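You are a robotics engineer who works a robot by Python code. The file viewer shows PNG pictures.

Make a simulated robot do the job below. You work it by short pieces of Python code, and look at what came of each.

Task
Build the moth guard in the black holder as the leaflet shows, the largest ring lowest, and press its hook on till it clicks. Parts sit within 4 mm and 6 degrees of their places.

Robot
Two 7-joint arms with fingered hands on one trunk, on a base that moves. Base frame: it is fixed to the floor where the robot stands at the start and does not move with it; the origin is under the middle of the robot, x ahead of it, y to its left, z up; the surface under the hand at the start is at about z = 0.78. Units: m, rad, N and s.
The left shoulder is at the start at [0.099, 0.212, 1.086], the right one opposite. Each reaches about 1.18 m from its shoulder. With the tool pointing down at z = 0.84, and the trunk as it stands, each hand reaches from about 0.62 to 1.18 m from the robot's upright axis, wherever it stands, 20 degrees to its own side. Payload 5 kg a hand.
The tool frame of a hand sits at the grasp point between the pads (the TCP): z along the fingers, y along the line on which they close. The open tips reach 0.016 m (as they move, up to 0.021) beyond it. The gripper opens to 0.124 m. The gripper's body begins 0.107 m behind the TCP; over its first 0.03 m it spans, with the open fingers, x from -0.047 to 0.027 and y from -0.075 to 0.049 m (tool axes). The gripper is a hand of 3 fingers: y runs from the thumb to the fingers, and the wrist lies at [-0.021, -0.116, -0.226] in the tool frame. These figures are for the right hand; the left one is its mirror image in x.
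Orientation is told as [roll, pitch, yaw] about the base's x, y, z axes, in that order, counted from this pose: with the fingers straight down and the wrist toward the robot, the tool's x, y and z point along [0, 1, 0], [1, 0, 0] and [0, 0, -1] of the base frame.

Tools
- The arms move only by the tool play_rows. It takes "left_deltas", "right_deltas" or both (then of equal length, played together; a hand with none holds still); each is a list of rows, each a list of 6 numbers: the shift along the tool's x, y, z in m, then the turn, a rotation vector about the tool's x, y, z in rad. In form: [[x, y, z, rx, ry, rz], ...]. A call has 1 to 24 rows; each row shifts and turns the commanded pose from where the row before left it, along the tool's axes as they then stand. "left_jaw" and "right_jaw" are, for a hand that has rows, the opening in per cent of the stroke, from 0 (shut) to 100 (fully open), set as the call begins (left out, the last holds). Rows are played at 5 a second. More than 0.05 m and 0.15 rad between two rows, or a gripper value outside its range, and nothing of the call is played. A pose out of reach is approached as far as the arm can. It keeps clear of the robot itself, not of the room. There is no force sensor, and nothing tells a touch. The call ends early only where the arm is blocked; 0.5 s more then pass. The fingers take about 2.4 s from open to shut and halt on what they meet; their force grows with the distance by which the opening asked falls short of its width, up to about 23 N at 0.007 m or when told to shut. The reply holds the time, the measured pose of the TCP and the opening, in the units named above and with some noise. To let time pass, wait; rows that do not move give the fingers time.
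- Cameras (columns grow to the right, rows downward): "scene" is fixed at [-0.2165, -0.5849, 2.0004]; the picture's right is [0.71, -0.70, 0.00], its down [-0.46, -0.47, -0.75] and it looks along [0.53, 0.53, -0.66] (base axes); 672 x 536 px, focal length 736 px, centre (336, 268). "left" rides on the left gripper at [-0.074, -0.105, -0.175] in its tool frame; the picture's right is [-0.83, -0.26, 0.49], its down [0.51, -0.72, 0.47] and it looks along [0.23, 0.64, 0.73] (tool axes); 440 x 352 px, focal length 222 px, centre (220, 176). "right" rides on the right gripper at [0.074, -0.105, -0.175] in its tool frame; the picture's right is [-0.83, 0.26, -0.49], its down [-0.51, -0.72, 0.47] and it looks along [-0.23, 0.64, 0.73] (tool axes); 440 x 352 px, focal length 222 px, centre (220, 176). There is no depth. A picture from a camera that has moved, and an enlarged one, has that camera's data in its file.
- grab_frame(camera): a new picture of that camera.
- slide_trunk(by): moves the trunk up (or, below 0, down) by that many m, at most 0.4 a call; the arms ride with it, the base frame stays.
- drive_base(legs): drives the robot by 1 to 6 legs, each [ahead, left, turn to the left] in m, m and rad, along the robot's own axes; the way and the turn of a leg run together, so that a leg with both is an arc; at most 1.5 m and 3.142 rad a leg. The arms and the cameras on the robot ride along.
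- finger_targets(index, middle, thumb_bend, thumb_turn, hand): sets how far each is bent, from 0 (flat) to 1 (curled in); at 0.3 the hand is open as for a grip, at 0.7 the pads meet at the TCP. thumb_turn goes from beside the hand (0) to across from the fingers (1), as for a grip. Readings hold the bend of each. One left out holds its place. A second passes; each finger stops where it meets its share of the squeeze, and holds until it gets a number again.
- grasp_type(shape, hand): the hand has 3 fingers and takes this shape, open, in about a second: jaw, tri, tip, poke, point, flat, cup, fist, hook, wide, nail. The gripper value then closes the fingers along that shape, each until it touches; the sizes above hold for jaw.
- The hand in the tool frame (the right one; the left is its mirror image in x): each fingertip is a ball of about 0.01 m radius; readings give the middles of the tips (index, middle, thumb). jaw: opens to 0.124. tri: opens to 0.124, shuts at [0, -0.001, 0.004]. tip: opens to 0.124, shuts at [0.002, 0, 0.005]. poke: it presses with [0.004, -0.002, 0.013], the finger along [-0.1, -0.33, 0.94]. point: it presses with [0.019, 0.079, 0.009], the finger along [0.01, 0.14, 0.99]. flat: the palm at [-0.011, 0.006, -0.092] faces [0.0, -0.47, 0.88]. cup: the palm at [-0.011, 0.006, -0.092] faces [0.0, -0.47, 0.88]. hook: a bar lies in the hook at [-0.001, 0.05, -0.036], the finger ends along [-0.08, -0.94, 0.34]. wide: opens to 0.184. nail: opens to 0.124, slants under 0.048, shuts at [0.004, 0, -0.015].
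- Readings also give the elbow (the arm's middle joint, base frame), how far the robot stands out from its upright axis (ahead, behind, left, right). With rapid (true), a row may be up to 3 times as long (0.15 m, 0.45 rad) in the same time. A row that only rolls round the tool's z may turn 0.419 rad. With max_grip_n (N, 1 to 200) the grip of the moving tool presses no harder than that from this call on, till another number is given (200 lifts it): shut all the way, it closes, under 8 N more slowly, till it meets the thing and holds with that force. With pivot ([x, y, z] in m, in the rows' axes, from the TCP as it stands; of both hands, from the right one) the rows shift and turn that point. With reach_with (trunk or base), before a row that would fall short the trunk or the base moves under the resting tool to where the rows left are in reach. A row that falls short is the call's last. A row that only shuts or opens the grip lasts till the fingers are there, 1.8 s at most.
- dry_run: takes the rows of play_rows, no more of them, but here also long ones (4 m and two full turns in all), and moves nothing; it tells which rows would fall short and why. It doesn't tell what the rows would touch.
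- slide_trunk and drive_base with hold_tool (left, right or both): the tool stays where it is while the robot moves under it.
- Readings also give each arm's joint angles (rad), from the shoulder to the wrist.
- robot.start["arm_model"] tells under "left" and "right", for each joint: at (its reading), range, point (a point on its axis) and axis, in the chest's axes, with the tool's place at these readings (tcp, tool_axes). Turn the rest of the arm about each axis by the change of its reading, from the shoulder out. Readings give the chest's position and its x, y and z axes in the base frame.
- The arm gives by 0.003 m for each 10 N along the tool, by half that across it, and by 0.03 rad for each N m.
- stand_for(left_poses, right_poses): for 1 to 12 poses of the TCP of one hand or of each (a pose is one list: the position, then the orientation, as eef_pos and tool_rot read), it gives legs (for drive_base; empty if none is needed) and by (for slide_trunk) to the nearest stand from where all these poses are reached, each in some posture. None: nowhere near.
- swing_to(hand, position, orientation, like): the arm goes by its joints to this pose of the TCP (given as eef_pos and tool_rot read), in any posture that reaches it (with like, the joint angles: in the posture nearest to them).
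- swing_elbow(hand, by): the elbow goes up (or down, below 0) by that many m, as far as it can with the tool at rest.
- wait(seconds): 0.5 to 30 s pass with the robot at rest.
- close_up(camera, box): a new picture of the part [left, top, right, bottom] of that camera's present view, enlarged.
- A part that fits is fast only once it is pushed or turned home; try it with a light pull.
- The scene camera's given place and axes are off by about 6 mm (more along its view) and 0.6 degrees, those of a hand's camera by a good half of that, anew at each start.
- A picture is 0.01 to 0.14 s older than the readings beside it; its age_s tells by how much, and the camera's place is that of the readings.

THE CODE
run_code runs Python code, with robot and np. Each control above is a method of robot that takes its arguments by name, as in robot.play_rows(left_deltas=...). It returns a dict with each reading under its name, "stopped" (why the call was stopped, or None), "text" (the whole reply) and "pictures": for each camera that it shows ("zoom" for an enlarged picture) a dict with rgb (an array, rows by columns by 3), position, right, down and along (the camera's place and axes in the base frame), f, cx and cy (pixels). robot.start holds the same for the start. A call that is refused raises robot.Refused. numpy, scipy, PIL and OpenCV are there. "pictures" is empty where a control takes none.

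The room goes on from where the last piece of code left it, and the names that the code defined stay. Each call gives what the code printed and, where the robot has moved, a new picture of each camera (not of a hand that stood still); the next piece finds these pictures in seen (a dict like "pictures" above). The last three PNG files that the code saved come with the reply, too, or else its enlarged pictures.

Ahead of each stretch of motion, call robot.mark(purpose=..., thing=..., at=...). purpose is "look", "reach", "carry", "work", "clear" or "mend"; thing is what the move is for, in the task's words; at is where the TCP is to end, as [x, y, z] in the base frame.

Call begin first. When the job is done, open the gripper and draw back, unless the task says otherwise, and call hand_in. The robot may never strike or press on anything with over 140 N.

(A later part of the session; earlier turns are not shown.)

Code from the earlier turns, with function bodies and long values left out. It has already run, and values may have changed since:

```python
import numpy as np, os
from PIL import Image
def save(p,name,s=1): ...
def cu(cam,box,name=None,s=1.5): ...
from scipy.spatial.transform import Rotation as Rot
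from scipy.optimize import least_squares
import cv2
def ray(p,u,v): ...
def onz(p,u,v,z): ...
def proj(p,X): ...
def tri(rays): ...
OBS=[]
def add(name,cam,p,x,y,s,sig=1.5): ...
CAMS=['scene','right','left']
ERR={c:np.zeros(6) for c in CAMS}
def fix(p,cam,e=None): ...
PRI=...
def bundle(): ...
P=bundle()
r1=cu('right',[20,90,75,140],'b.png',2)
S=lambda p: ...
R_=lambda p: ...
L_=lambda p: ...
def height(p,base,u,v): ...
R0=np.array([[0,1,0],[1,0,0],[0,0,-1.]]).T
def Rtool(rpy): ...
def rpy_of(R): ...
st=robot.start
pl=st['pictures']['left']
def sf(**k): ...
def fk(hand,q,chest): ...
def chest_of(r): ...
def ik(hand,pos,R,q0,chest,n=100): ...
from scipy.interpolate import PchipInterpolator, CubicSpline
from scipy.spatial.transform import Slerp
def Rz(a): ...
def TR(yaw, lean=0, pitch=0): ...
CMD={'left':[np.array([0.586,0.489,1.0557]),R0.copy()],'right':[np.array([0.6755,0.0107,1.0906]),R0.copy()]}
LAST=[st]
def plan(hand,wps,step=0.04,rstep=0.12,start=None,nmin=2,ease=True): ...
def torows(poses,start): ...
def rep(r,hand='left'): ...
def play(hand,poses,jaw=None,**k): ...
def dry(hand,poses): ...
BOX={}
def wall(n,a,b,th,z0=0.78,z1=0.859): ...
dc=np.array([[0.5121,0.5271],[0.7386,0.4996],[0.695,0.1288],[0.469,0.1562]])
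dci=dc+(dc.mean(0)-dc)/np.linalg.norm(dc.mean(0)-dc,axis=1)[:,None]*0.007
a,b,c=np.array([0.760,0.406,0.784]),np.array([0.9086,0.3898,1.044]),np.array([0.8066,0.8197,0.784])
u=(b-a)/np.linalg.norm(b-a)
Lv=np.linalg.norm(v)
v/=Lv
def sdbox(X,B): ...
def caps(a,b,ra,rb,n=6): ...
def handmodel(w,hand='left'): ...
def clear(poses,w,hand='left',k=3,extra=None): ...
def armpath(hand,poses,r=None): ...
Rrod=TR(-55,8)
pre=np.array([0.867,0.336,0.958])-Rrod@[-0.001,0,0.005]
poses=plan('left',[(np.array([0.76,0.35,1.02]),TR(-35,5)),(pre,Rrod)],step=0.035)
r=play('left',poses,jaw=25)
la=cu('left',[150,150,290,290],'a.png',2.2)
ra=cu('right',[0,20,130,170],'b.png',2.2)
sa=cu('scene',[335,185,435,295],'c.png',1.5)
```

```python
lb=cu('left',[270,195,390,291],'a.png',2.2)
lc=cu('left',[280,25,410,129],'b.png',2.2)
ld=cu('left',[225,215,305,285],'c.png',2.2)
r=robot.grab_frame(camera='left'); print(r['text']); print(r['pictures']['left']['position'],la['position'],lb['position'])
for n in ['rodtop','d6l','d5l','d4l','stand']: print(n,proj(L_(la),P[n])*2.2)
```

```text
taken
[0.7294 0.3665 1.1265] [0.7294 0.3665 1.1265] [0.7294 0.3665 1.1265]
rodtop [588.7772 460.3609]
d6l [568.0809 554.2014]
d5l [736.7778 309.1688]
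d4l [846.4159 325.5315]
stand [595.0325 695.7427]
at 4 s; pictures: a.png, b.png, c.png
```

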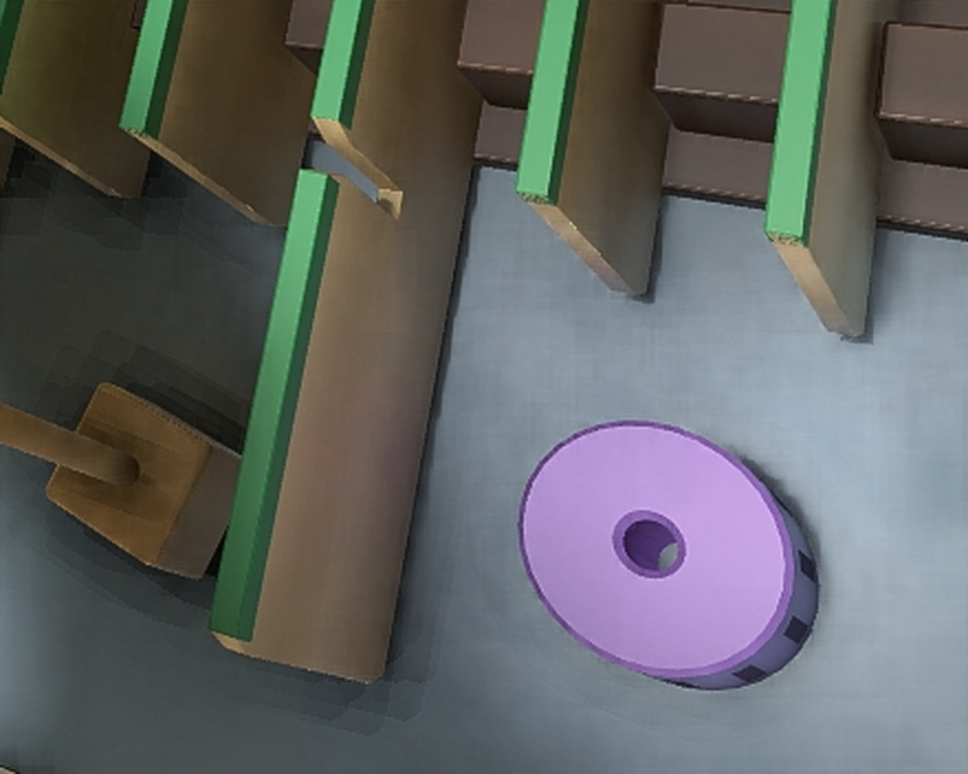

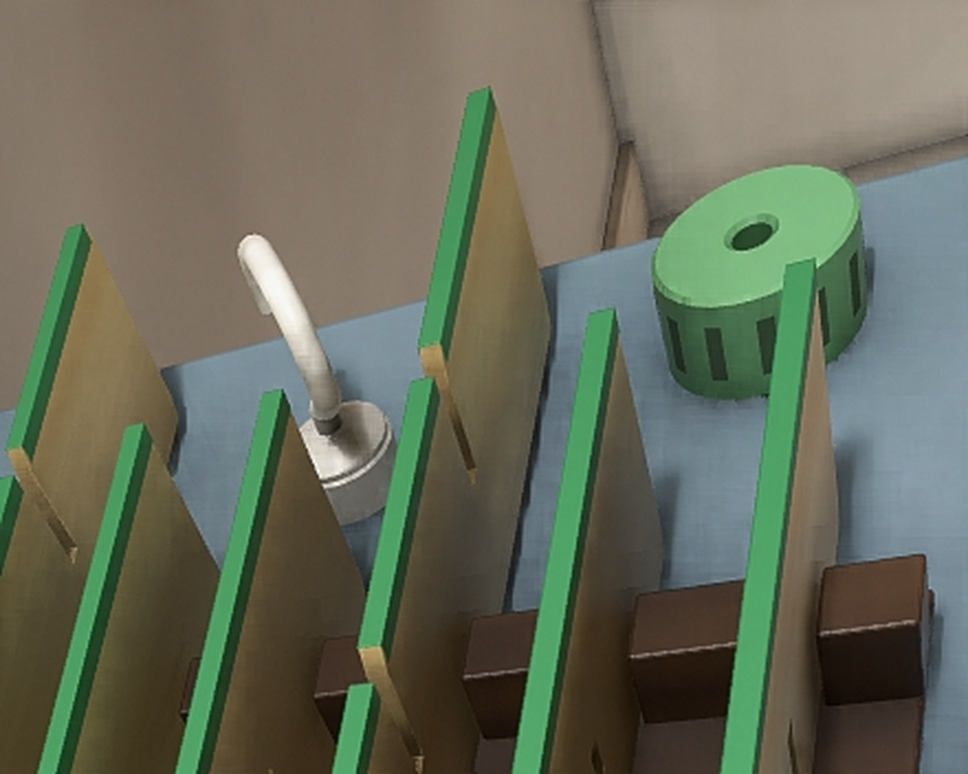

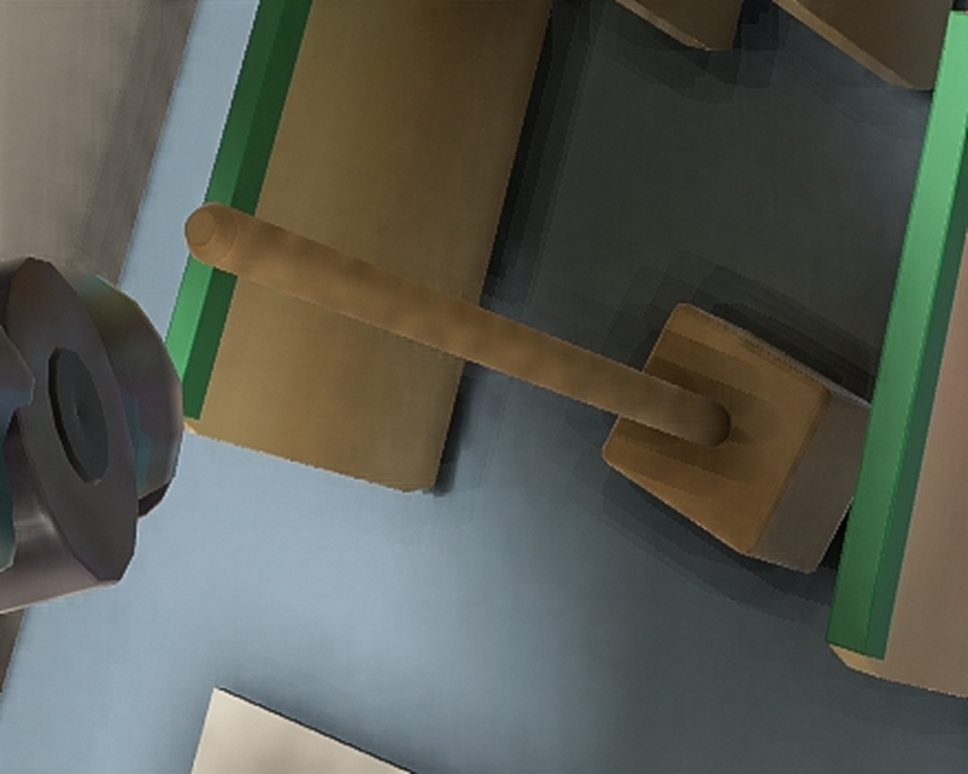

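```python
def mount(r,p,hand='left'):
    R=Rtool(r[hand+'_tool_rot']);t=np.array(r[hand+'_eef_pos'])
    return R.T@(p['position']-t),R.T@np.stack([p['right'],p['down'],p['along']],1)
print(mount(st,st['pictures']['left'])); print(mount(LAST[1],LAST[1]['pictures'].get('left',st['pictures']['left']))); print(mount(LAST[-1],la)); 
print(fk('left',LAST[-1]['left_joint angles'],chest_of(LAST[-1]))[0])
for n,xy in dict(purple=(648,543),d1l=(785,234),d2l=(533,193),d4l=(131,127),d3l=(221,633)).items(): add(n,'left',lb,*xy,2.2)
for n,xy in dict(green=(751,232),d1r=(800,261),d2r=(602,310),d3r=(480,89),d4r=(273,391),d5r=(135,425),d6r=(75,225)).items(): add(n,'left',lc,*xy,2.2)
for n,xy in dict(rodtop=(201,229),stand=(215,687)).items(): add(n,'left',ld,*xy,2.2)
add('d5l','left',la,742,318,2.2)
KNOWN={}
def addk(name,X,sig): KNOWN[name]=(np.array(X),sig)
def vkey(c,p): return (c,)+tuple(np.round(p['position'],4))+tuple(np.round(p['along'],4))
VERR={}
def fixv(p,c,e=None,v=None):
    q=fix(p,c,e)
    if c=='scene': return q
    v=VERR.get(vkey(c,p),np.zeros(6)) if v is None else v
    ctr=p['position']+0.2*p['along']; Q=Rot.from_rotvec(v[3:]).as_matrix()
    q['position']=ctr+Q@(q['position']-ctr)+v[:3]
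    for k in ('right','down','along'): q[k]=Q@q[k]
    return q
VS=np.array([.0006]*3+[.0012]*3)
LEVEL=[['d%d%s'%(i,s) for i in range(1,7) for s in 'lr'],['large','med'],['green','purple'],['drFL','drNL']]
VERT=[]
def bundle(show=True):
    names=sorted({o[0] for o in OBS}); views=sorted({vkey(o[1],o[2]) for o in OBS if o[1]!='scene'})
    X0=np.array([KNOWN[n][0] if n in KNOWN else (P[n] if n in P else tri([ray(fixv(o[2],o[1]),o[3],o[4]) for o in OBS if o[0]==n])[0]) for n in names])
    nv=len(views);o0=18+6*nv
    groups={}
    for n,c,p,u,v,s in OBS:
        k=(vkey(c,p),p['f'],p['cx'],p['cy']); groups.setdefault(k,[c,p,[],[],[]]); g=groups[k]; g[2].append(names.index(n));g[3].append((u,v));g[4].append(s)
    def res(x):
        E={c:x[6*i:6*i+6] for i,c in enumerate(CAMS)};V=x[18:o0].reshape(-1,6);X=x[o0:].reshape(-1,3)
        r=[]
        for k,(c,p,ix,uv,s) in groups.items():
            q=fixv(p,c,E[c],None if c=='scene' else V[views.index(k[0])])
            r.append(((proj(q,X[ix])-uv)/np.array(s)[:,None]).ravel())
        r+=[E[c]/PRI[c] for c in CAMS]+[(V/VS).ravel()]
        for n,(Xk,s) in KNOWN.items():
            if n in names: r.append((X[names.index(n)]-Xk)/s)
        for g in LEVEL:
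            z=X[[names.index(n) for n in g],2]; r.append((z-z.mean())/0.0005)
        for a,b in VERT: r.append((X[names.index(a),:2]-X[names.index(b),:2])/0.0003)
        return np.concatenate(r)
    x0=np.r_[np.concatenate([ERR[c] for c in CAMS]),np.concatenate([VERR.get(v,np.zeros(6)) for v in views]),X0.ravel()]
    s=least_squares(res,x0,x_scale=0.01)
    for i,c in enumerate(CAMS): ERR[c]=s.x[6*i:6*i+6]
    for i,v in enumerate(views): VERR[v]=s.x[18+6*i:24+6*i]
    sd=np.sqrt(np.diag(np.linalg.inv(s.jac.T@s.jac)))
    print('rms',np.sqrt(np.mean(s.fun[:2*len(OBS)]**2)),'max',np.abs(s.fun[:2*len(OBS)]).max(),ERR)
    Pn=dict(zip(names,s.x[o0:].reshape(-1,3)))
    for i,n in enumerate(names):
        if show is True or (show and n in show): print(n,Pn[n],sd[o0+3*i:o0+3+3*i])
    P.update(Pn)
S=lambda p:fixv(p,'scene');R_=lambda p:fixv(p,'right');L_=lambda p:fixv(p,'left')
def tips(r,hand='left'): return np.array(r[hand+'_fingertips'])@Rtool(r[hand+'_tool_rot']).T+r[hand+'_eef_pos']
add('rodfoot','left',ld,711,421,2.2,2.5); add('rodfoot','right',r1,484,360,2,3); VERT.append(('rodfoot','rodtop'))
bundle()
T=tips(LAST[-1]); print(T)
print('la',proj(L_(la),T)*2.2,'ra',proj(R_(ra),T)*2.2,'sa',proj(S(sa),T)*1.5)
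def draw(p,cam,name,s,circ=(),lines=(),pts=()):
    im=cv2.resize(p['rgb'],None,fx=s,fy=s,interpolation=cv2.INTER_CUBIC).copy(); q=fixv(p,cam)
    I=lambda uv:tuple(int(round((a*s-0.5)*16)) for a in uv)
    for X,rad in circ:
        cv2.circle(im,I(proj(q,X)),int(16*s*q['f']*rad/((X-q['position'])@q['along'])),(255,255,0),1,cv2.LINE_AA,4)
    for Ln in lines:
        uv=proj(q,np.array(Ln))
        for a,b in zip(uv[:-1],uv[1:]): cv2.line(im,I(a),I(b),(0,255,255),1,cv2.LINE_AA,4)
    for X in pts: cv2.circle(im,I(proj(q,X)),24,(255,0,0),-1,cv2.LINE_AA,4)
    Image.fromarray(im).save(name)
for p,c,n,s in ((la,'left','a.png',2.2),(ra,'right','b.png',2.2),(sa,'scene','c.png',1.5)): draw(p,c,n,s,circ=[(t,0.01) for t in T])
```

```text
(array([-0.0762, -0.1025, -0.1763]), array([[-0.8303,  0.5075,  0.23  ],
       [-0.2639, -0.7218,  0.6398],
       [ 0.4908,  0.4706,  0.7333]]))
(array([-0.0762, -0.1025, -0.1762]), array([[-0.8303,  0.5075,  0.23  ],
       [-0.2639, -0.7218,  0.6398],
       [ 0.4908,  0.4706,  0.7333]]))
(array([-0.0733, -0.1039, -0.1759]), array([[-0.8295,  0.5073,  0.2336],
       [-0.2609, -0.7218,  0.6411],
       [ 0.4939,  0.4708,  0.731 ]]))
[0.8685 0.3364 0.9644]
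rms 0.491532907506342 max 1.6977471994596272 {'scene': array([ 0.002 ,  0.0009, -0.0068,  0.0114, -0.0039,  0.0027]), 'right': array([-0.0036,  0.0003,  0.0031,  0.001 , -0.0011, -0.0043]), 'left': array([-0.0011, -0.0032, -0.0025,  0.0023,  0.0022,  0.0049])}
d1l [0.7612 0.299  0.8566] [0.0014 0.0011 0.0027]
d1r [0.7359 0.0801 0.8567] [0.0013 0.0011 0.0027]
d2l [0.791  0.2956 0.8568] [0.0015 0.0011 0.0027]
d2r [0.7656 0.0768 0.8569] [0.0014 0.0012 0.0027]
d3l [0.8292 0.3618 0.8566] [0.0017 0.0013 0.0027]
d3r [0.7871 0.0037 0.8569] [0.0015 0.0014 0.0027]
d4l [0.8509 0.2885 0.8567] [0.0017 0.0012 0.0027]
d4r [0.8251 0.0695 0.8564] [0.0016 0.0013 0.0027]
d5l [0.8804 0.285  0.8567] [0.0018 0.0012 0.0027]
d5r [0.855  0.0663 0.8567] [0.0017 0.0013 0.0027]
d6l [0.9185 0.3514 0.8565] [0.002  0.0014 0.0028]
d6r [ 0.8765 -0.007   0.8568] [0.0018 0.0015 0.0027]
drFL [0.74   0.5018 0.8564] [0.0019 0.0017 0.003 ]
drNL [0.5132 0.5296 0.8565] [0.0015 0.0017 0.003 ]
green [0.7448 0.0201 0.8108] [0.0013 0.0013 0.0028]
hNL [0.5679 0.6955 0.7836] [0.0022 0.0035 0.0044]
large [0.5446 0.0636 0.7967] [0.0011 0.0012 0.0028]
med [0.6545 0.0664 0.7967] [0.0012 0.0012 0.0029]
purple [0.7843 0.3361 0.8106] [0.0015 0.0012 0.0029]
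rodfoot [0.868  0.3376 0.8047] [0.0018 0.0013 0.003 ]
rodtop [0.868  0.3378 0.928 ] [0.0018 0.0013 0.0026]
stand [0.9506 0.3863 0.7831] [0.0022 0.0015 0.0032]
[[0.8828 0.3157 0.9573]
 [0.8694 0.3429 1.0207]
 [0.8544 0.3584 0.9586]]
la [[465.275  316.5656]
 [218.9761 371.908 ]
 [535.9419 570.6773]] ra [[334.8303 190.8442]
 [194.9355 -58.6781]
 [123.7606 131.4833]] sa [[613.8327 212.7645]
 [532.5636  34.8871]
 [458.7516 191.2668]]
at 4 s; pictures: a.png, b.png, c.png
```

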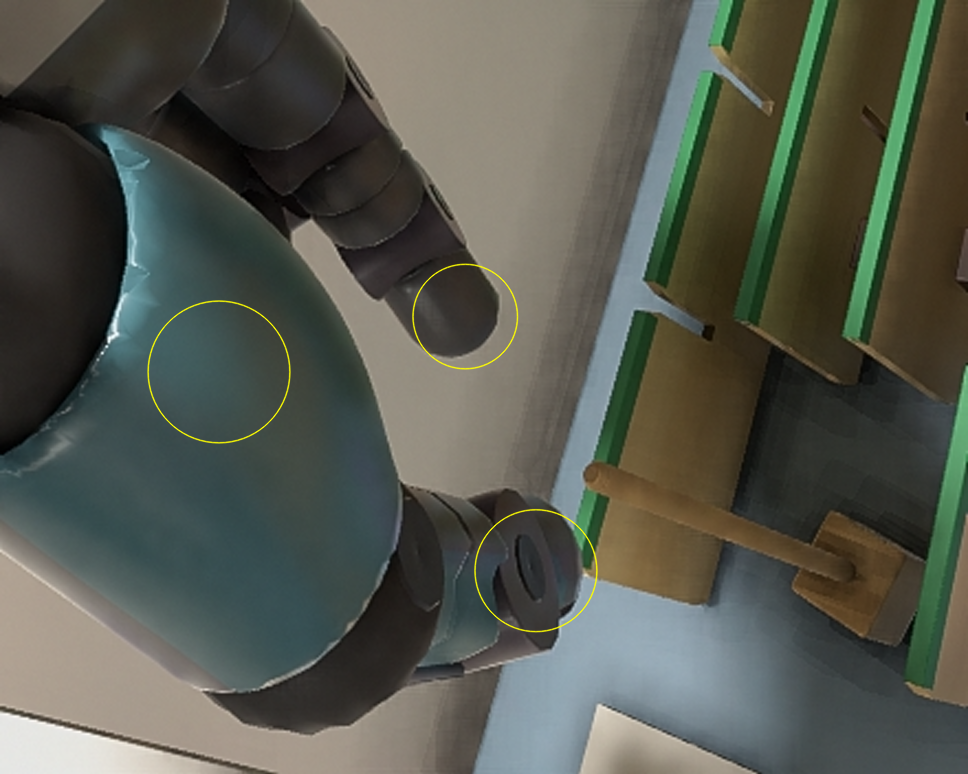

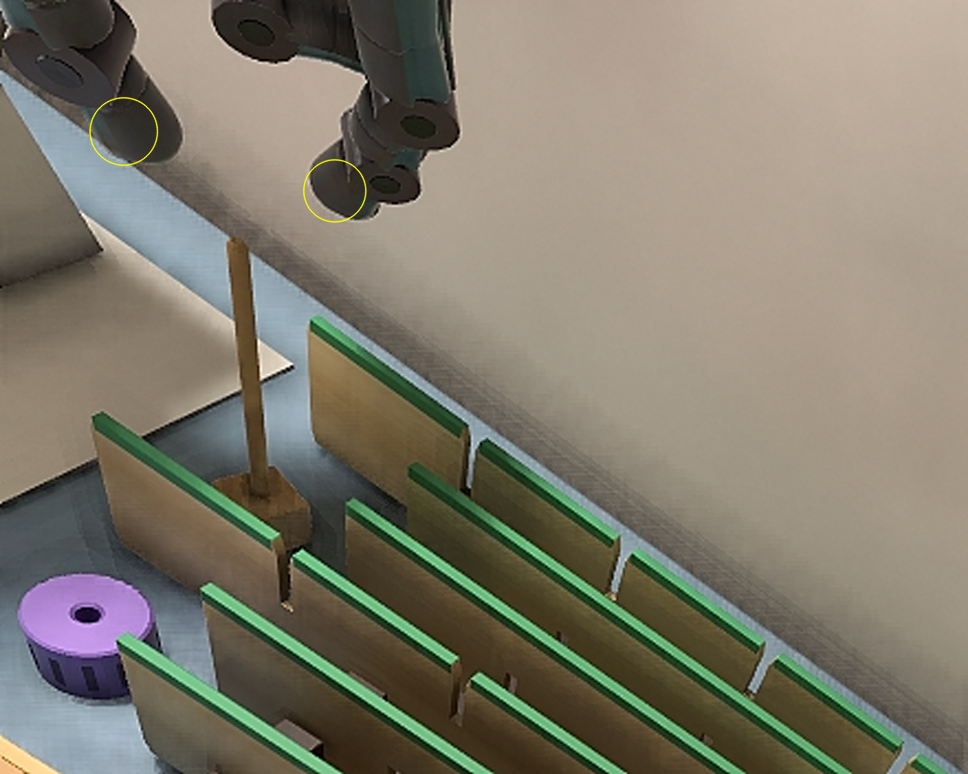

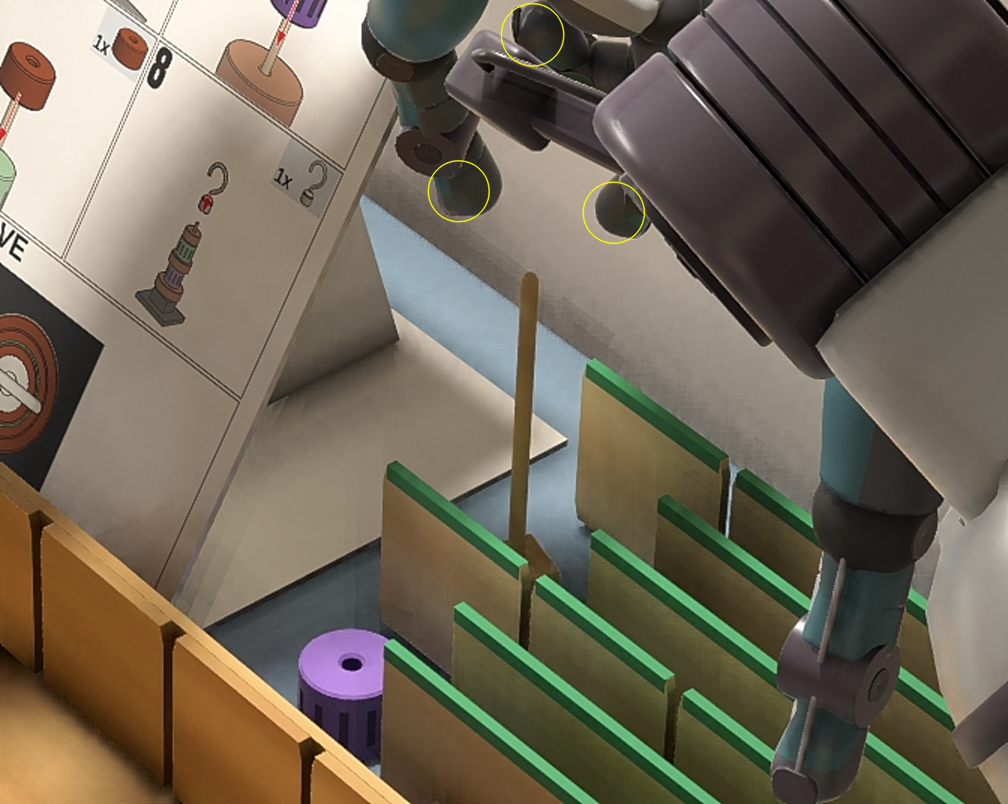

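```python
MO={'left':np.array([-0.074,-0.105,-0.175]),'right':np.array([0.074,-0.105,-0.175])}
MA={'left':np.array([[-0.83,0.5074,0.2318],[-0.2624,-0.7218,0.6404],[0.4923,0.4707,0.7321]])}
u_,_,v_=np.linalg.svd(MA['left']);MA['left']=u_@v_
def implied(p,hand='left'):
    A=np.stack([p['right'],p['down'],p['along']],1);u,_,vt=np.linalg.svd(A);R=(u@vt)@MA[hand].T
    return p['position']-R@MO[hand],R
for p,c in ((pl,[np.array([0.586,0.489,1.0557]),R0]),(la,CMD['left'])):
    t,R=implied(p); print(t-c[0],Rot.from_matrix(c[1].T@R).as_rotvec())
print(VERR)
it,e1=tri([ray(L_(la),450/2.2,308/2.2),ray(R_(ra),340/2.2,182/2.2),ray(S(sa),621/1.5,211/1.5)])
th,e2=tri([ray(L_(la),531/2.2,562/2.2),ray(R_(ra),153/2.2,133/2.2),ray(S(sa),471/1.5,186/1.5)])
c=CMD['left']
print(it,e1,c[1].T@(it-c[0]));print(th,e2,c[1].T@(th-c[0]))
print('mid',(it+th)/2,'rod',P['rodtop'])
q=L_(ld); cs=np.array([onz(q,x/2.2,y/2.2,P['rodfoot'][2]) for x,y in [(677,301),(829,386),(748,556),(601,459)]]); d=cs-np.roll(cs,1,0)
print(cs.mean(0),np.linalg.norm(d,axis=1),np.degrees(np.arctan2(d[:,1],d[:,0]))%90-90)
```

```text
[ 0.0021 -0.0015  0.0007] [ 0.0002 -0.0004  0.0001]
[ 0.0027 -0.0005  0.0009] [-0.0038  0.0009  0.0027]
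{('left', np.float64(0.4831), np.float64(0.4136), np.float64(1.2315), np.float64(0.6403), np.float64(0.2314), np.float64(-0.7324)): array([ 0.    ,  0.    ,  0.0002, -0.0001, -0.0004,  0.0002]), ('left', np.float64(0.7294), np.float64(0.3665), np.float64(1.1265), np.float64(0.6396), np.float64(-0.3381), np.float64(-0.6903)): array([ 0.    , -0.0002, -0.    ,  0.0008,  0.0003, -0.0006]), ('right', np.float64(0.571), np.float64(0.0843), np.float64(1.2652), np.float64(0.6418), np.float64(-0.2338), np.float64(-0.7304)): array([-0.0001,  0.0002, -0.0002, -0.0003, -0.0001,  0.0003])}
[0.885  0.3148 0.959 ] [0.0005, 0.0011, 0.0013] [0.0017 0.0277 0.0044]
[0.8593 0.3567 0.9575] [0.0023, 0.0022, 0.0014] [ 0.0044 -0.0214  0.0063]
mid [0.8721 0.3357 0.9582] rod [0.868  0.3378 0.928 ]
[0.8678 0.3378 0.8047] [0.0234 0.0231 0.0239 0.023 ] [-20.41   -20.3044 -20.5857 -21.4765]
at 4 s; pictures: none, as the robot has not moved
```

```python
c=CMD['left']; tgt=c[0]+np.array([-0.0037,0.0017,-0.060])
poses=plan('left',[(c[0]+[-0.003,0.0014,-0.02],Rrod),(tgt,Rrod)],step=0.02)
print(clear(poses,0.03))
r=play('left',poses)
la=cu('left',[180,170,300,266],'a.png',2.2)
ra=cu('right',[5,45,85,109],'b.png',2.2)
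sa=cu('scene',[360,205,420,253],'c.png',1.5)
print(implied(la)[0]-CMD['left'][0])
```

```text
[('leaflet', (0.0241, 5, [0.0, -0.03, -0.057])), ('d3', (0.0276, 5, [0.0, -0.025, 0.011])), ('d6', (0.0333, 5, [0.016, 0.024, 0.008]))]
t 5.7 stop None pos [0.8652, 0.3381, 0.9042] cmd [0.8635 0.3379 0.9031] rot err [-0.0041  0.0014  0.0005] w 0.0293
 tips [[-0.0007, 0.025, 0.0054], [0.0126, -0.0049, -0.0568], [0.0005, -0.0263, 0.0042]] bend [0.59, 0.93, 0.6, 1.0] 
 q [-0.414, 2.227, 0.859, 1.492, 2.241, -0.726, -0.764] elbow [0.3773, 0.5733, 1.2216] chest [0.0827, -0.0006, 1.0982]
[0.0018 0.0009 0.001 ]
at 6 s; pictures: scene, left, a.png, b.png, c.png
```

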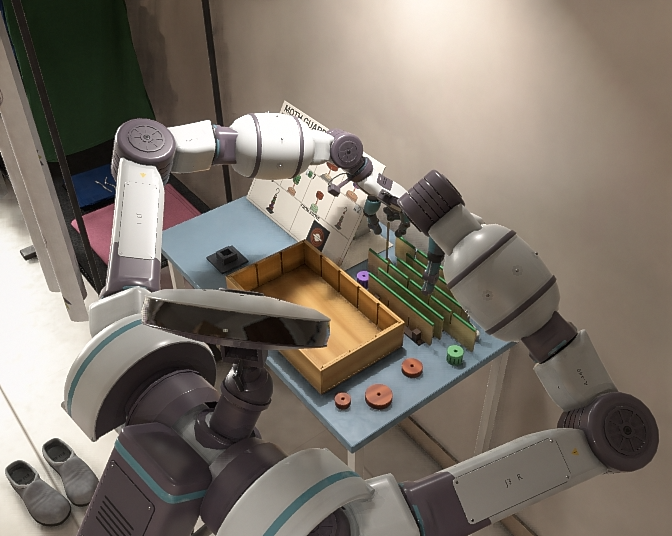

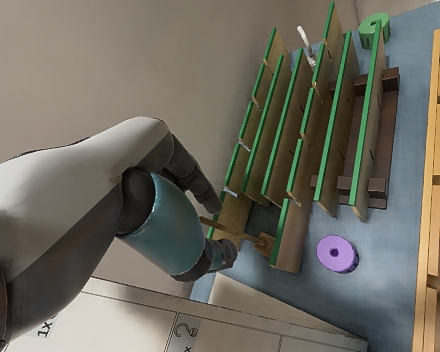

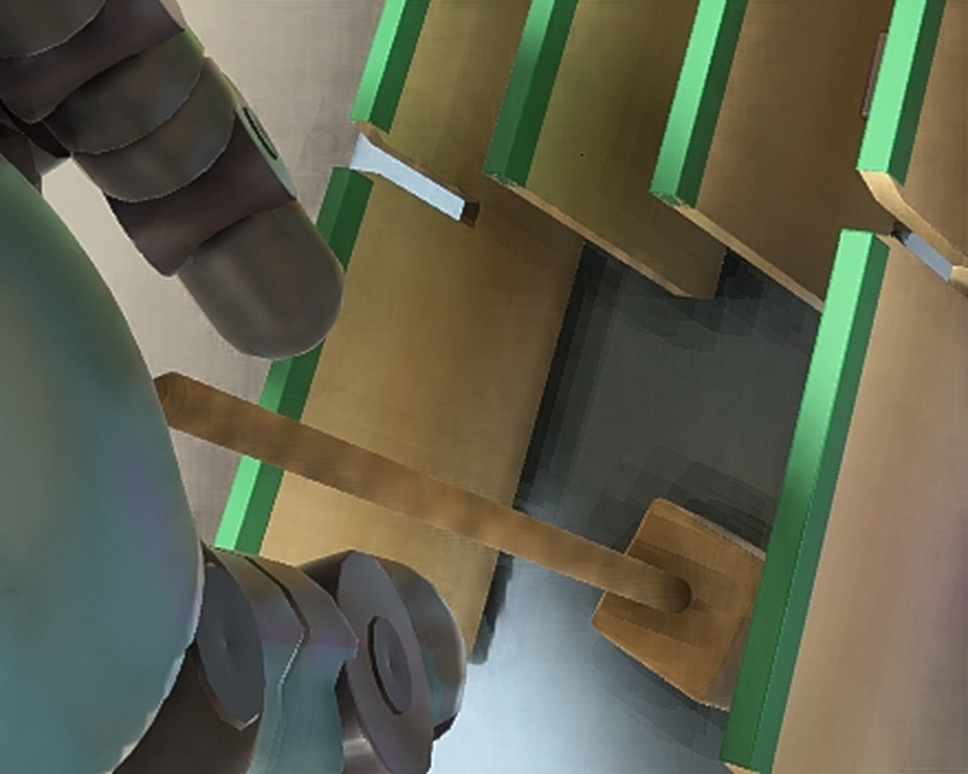

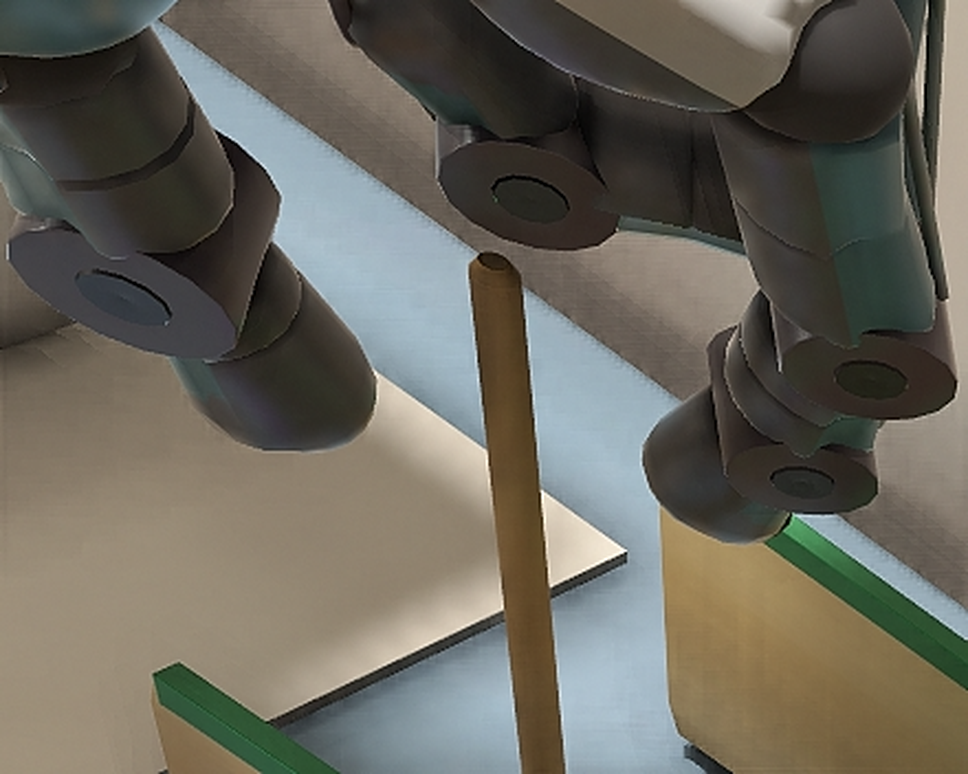

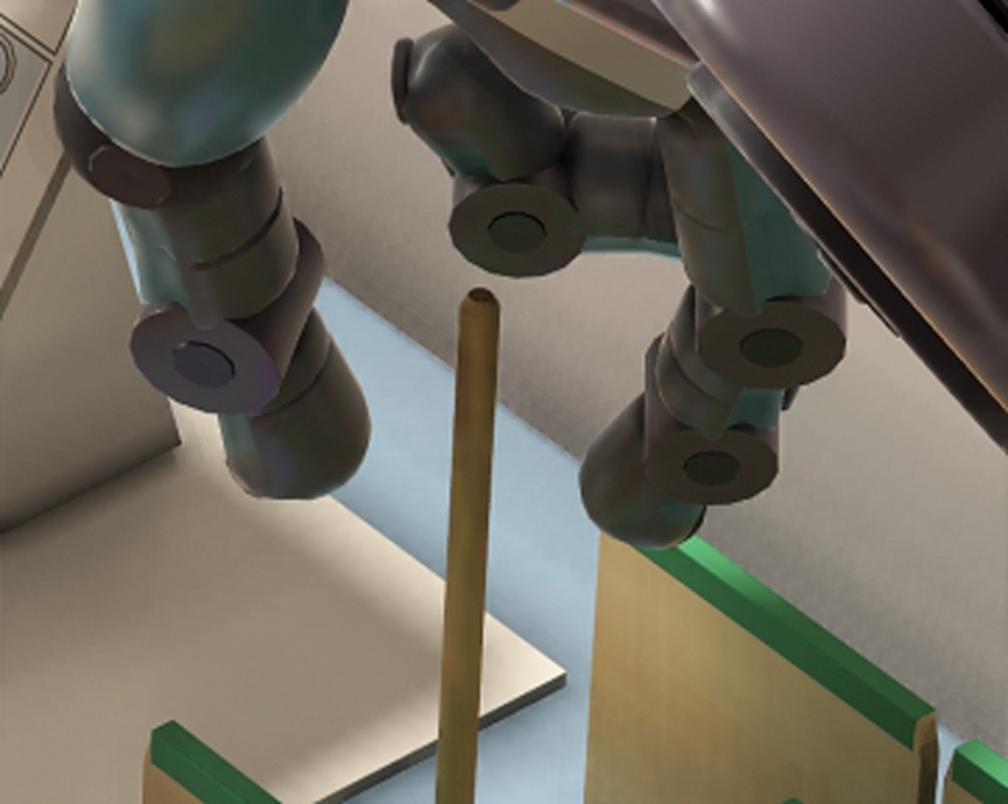

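```python
it,e1=tri([ray(L_(la),279/2.2,296/2.2),ray(R_(ra),706/2.2,470/2.2),ray(S(sa),640/1.5,487/1.5)])
th,e2=tri([ray(L_(la),388/2.2,635/2.2),ray(R_(ra),300/2.2,385/2.2),ray(S(sa),303/1.5,435/1.5)])
c=CMD['left']
print(it,e1,c[1].T@(it-c[0]));print(th,e2,c[1].T@(th-c[0]))
X=np.r_[P['rodtop'][:2],(it+th)[2]/2]; print('rod in tool',c[1].T@(X-c[0]), proj(L_(la),X)*2.2, proj(L_(la),P['rodfoot'])*2.2)
print(tri([ray(R_(ra),531/2.2,198/2.2),ray(S(sa),517/1.5,232/1.5)]))
```

```text
[0.8824 0.3182 0.8964] [0.0002, 0.001, 0.0009] [0.0032 0.0269 0.0072]
[0.8537 0.3578 0.8985] [0.0012, 0.0008, 0.0006] [ 0.0027 -0.022   0.005 ]
rod in tool [0.0028 0.0026 0.0061] [324.8909 450.0407] [675.9793 588.4645]
(array([0.8742, 0.3368, 0.9366]), [0.0002, 0.0002])
at 6 s; pictures: none, as the robot has not moved
```

```python
r=play('left',[tuple(CMD['left'])],jaw=0,max_grip_n=16)
la=cu('left',[180,170,300,266],'a.png',2.2)
ra=cu('right',[0,50,100,130],'b.png',2.2)
sa=cu('scene',[350,208,430,272],'c.png',1.5)
```

```text
t 7.3 stop None pos [0.8653, 0.3381, 0.9044] cmd [0.8635 0.3379 0.9031] rot err [-0.0061  0.0024  0.0002] w 0.0009
 tips [[-0.0039, 0.0073, 0.0049], [0.0139, -0.0049, -0.0594], [0.0009, -0.0133, 0.0035]] bend [0.7, 0.95, 0.68, 1.0] 
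 q [-0.414, 2.227, 0.859, 1.492, 2.241, -0.726, -0.764] elbow [0.3773, 0.5733, 1.2216] chest [0.0828, -0.0006, 1.0982]
at 7 s; pictures: scene, left, a.png, b.png, c.png
```

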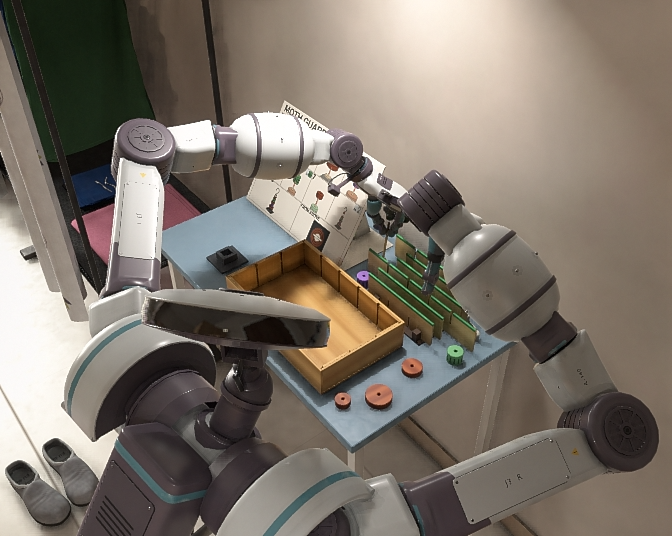

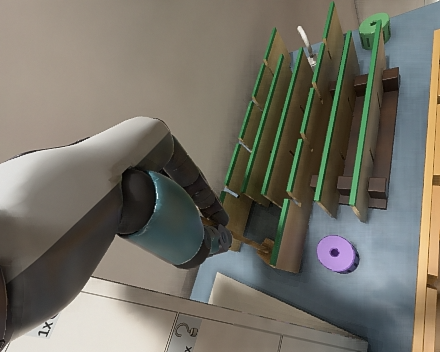

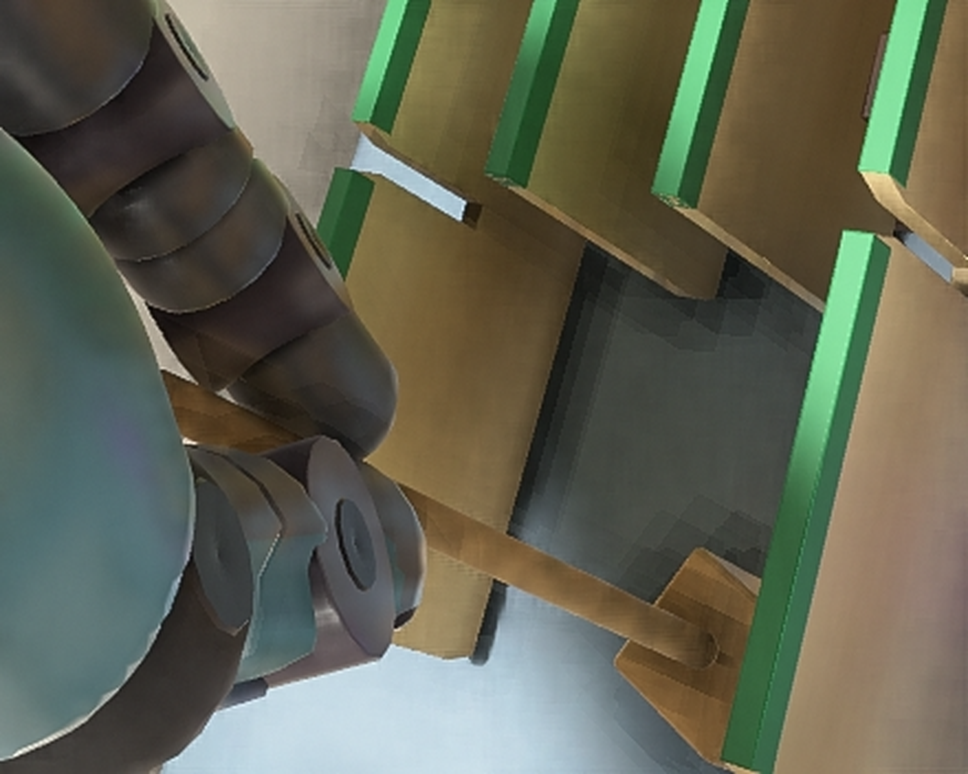

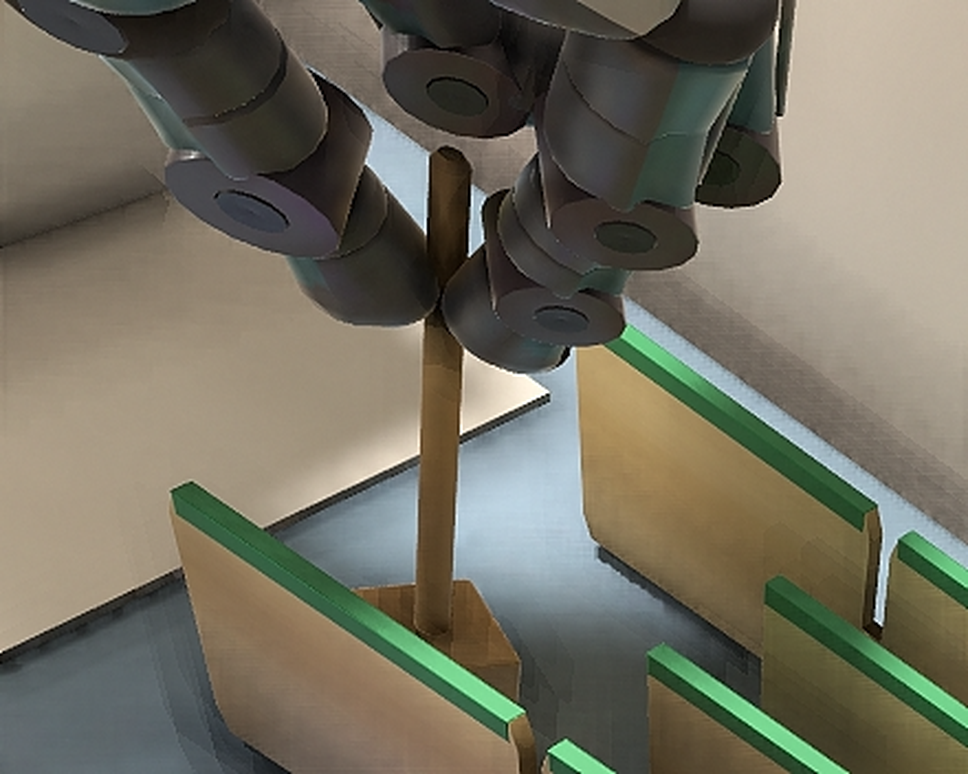

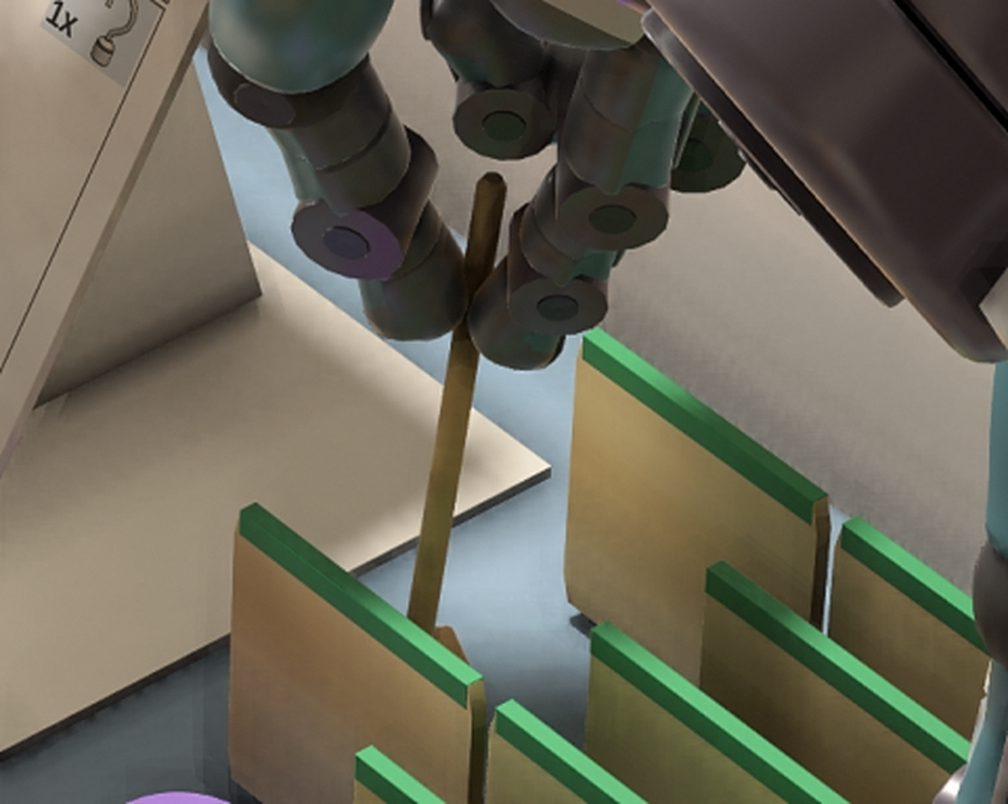

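```python
top,e=tri([ray(R_(ra),450/2.2,155/2.2),ray(S(sa),490/1.5,180/1.5)]);print(top,e)
ft,e=tri([ray(R_(ra),433/2.2,626/2.2),ray(L_(la),699/2.2,649/2.2)]);print(ft,e,np.linalg.norm(top-ft))
ax=(top-ft)/np.linalg.norm(top-ft); print('tilt',np.degrees(np.arccos(ax[2])),ax, c[1].T@ax)
it,e1=tri([ray(L_(la),334/2.2,400/2.2),ray(R_(ra),497/2.2,315/2.2),ray(S(sa),514/1.5,322/1.5)])
th,e2=tri([ray(L_(la),347/2.2,548/2.2),ray(R_(ra),378/2.2,272/2.2),ray(S(sa),417/1.5,292/1.5)])
print(it,e1,c[1].T@(it-c[0]));print(th,e2,c[1].T@(th-c[0]))
X=ft+ax*(((it+th)/2-ft)@ax); print('rod',c[1].T@(X-c[0]),np.linalg.norm(np.cross(it-ft,ax)),np.linalg.norm(np.cross(th-ft,ax)))
cu('right',[28,66,68,98],'a.png',2.2);cu('scene',[372,222,402,246],'b.png',1.5);
```

```text
[0.8753 0.3427 0.9224] [0.0001, 0.0001]
[0.8633 0.3462 0.804 ] [0.0001, 0.0001] 0.11899089527690411
tilt 6.033320223331337 [ 0.1009 -0.0294  0.9945] [ 0.2036  0.0819 -0.9756]
[0.8701 0.3314 0.8966] [0.0007, 0.0007, 0.0008] [0.0007 0.0091 0.0066]
[0.8628 0.349  0.8977] [0.001, 0.0009, 0.0005] [ 0.005  -0.0095  0.0062]
rod [0.0097 0.0007 0.0079] 0.012359836248464703 0.01134098125707794
at 7 s; pictures: a.png, b.png
```

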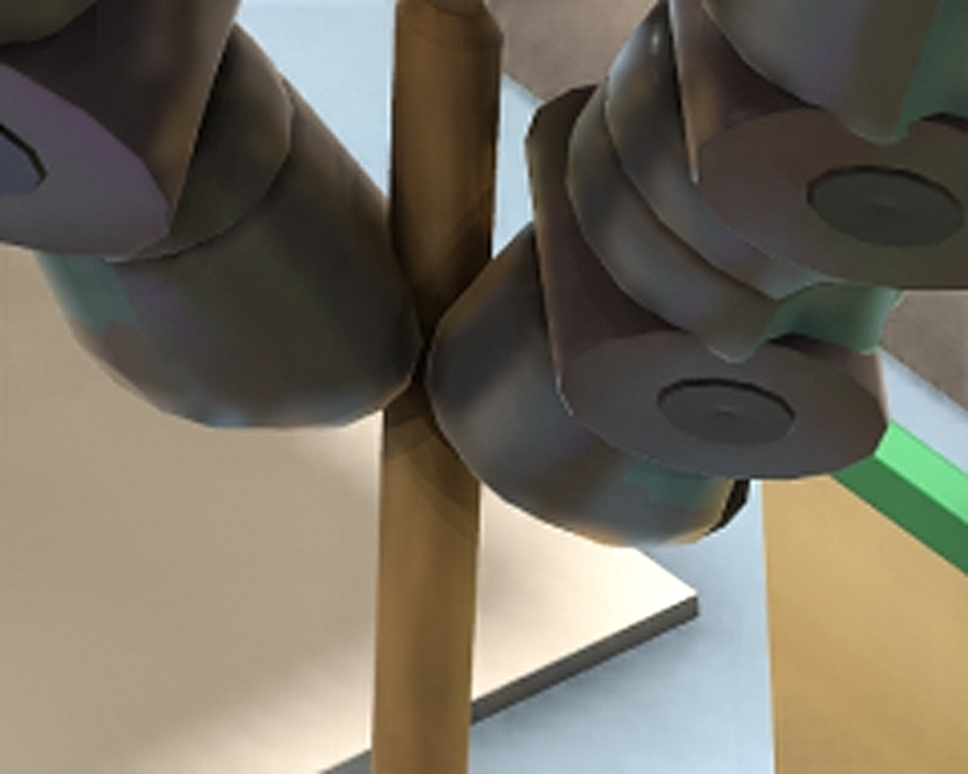

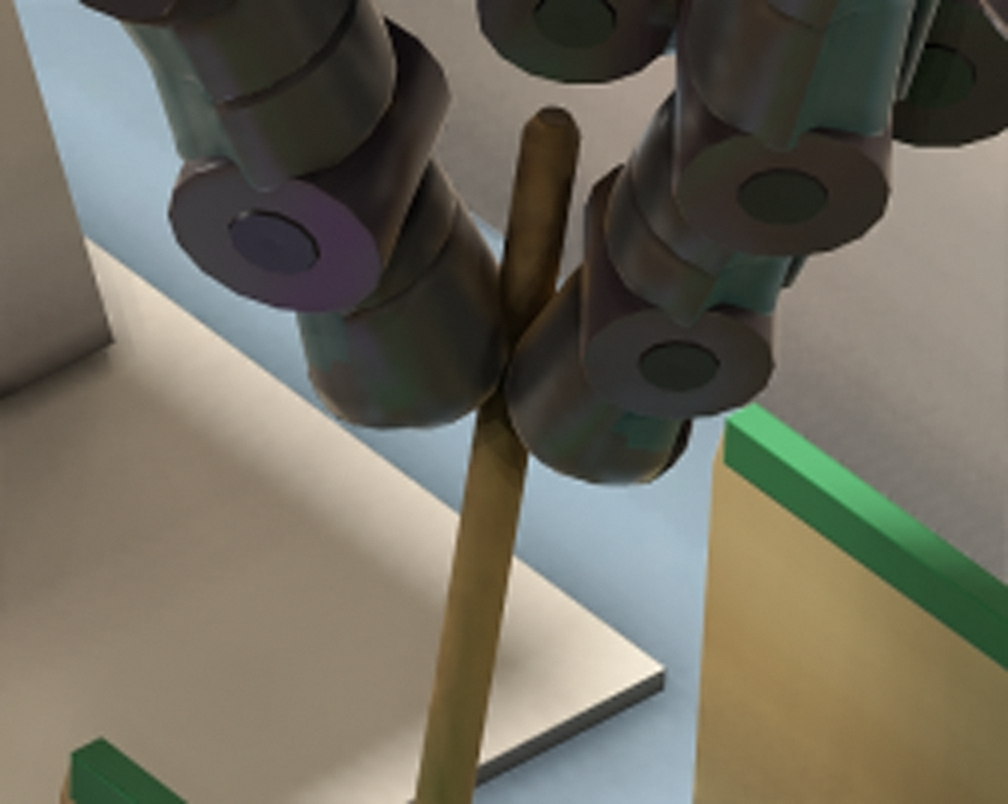

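```python
robot.mark(purpose='mend',thing='rod with the square foot',at=[0.866,0.342,0.904])
r=play('left',[tuple(CMD['left'])],jaw=25)
la=cu('left',[180,170,300,266],'a.png',2.2)
ra=cu('right',[0,50,100,130],'b.png',2.2)
sa=cu('scene',[350,208,430,272],'c.png',1.5)
```

```text
t 8.4 stop None pos [0.8653, 0.338, 0.9045] cmd [0.8635 0.3379 0.9031] rot err [-0.0061  0.0024  0.0002] w 0.0307
 tips [[-0.0016, 0.0248, 0.0048], [0.0131, -0.0043, -0.0567], [0.0001, -0.0264, 0.004]] bend [0.6, 0.93, 0.6, 1.0] 
 q [-0.414, 2.227, 0.859, 1.492, 2.241, -0.726, -0.764] elbow [0.3773, 0.5733, 1.2216] chest [0.0827, -0.0006, 1.0982]
at 8 s; pictures: scene, left, a.png, b.png, c.png
```

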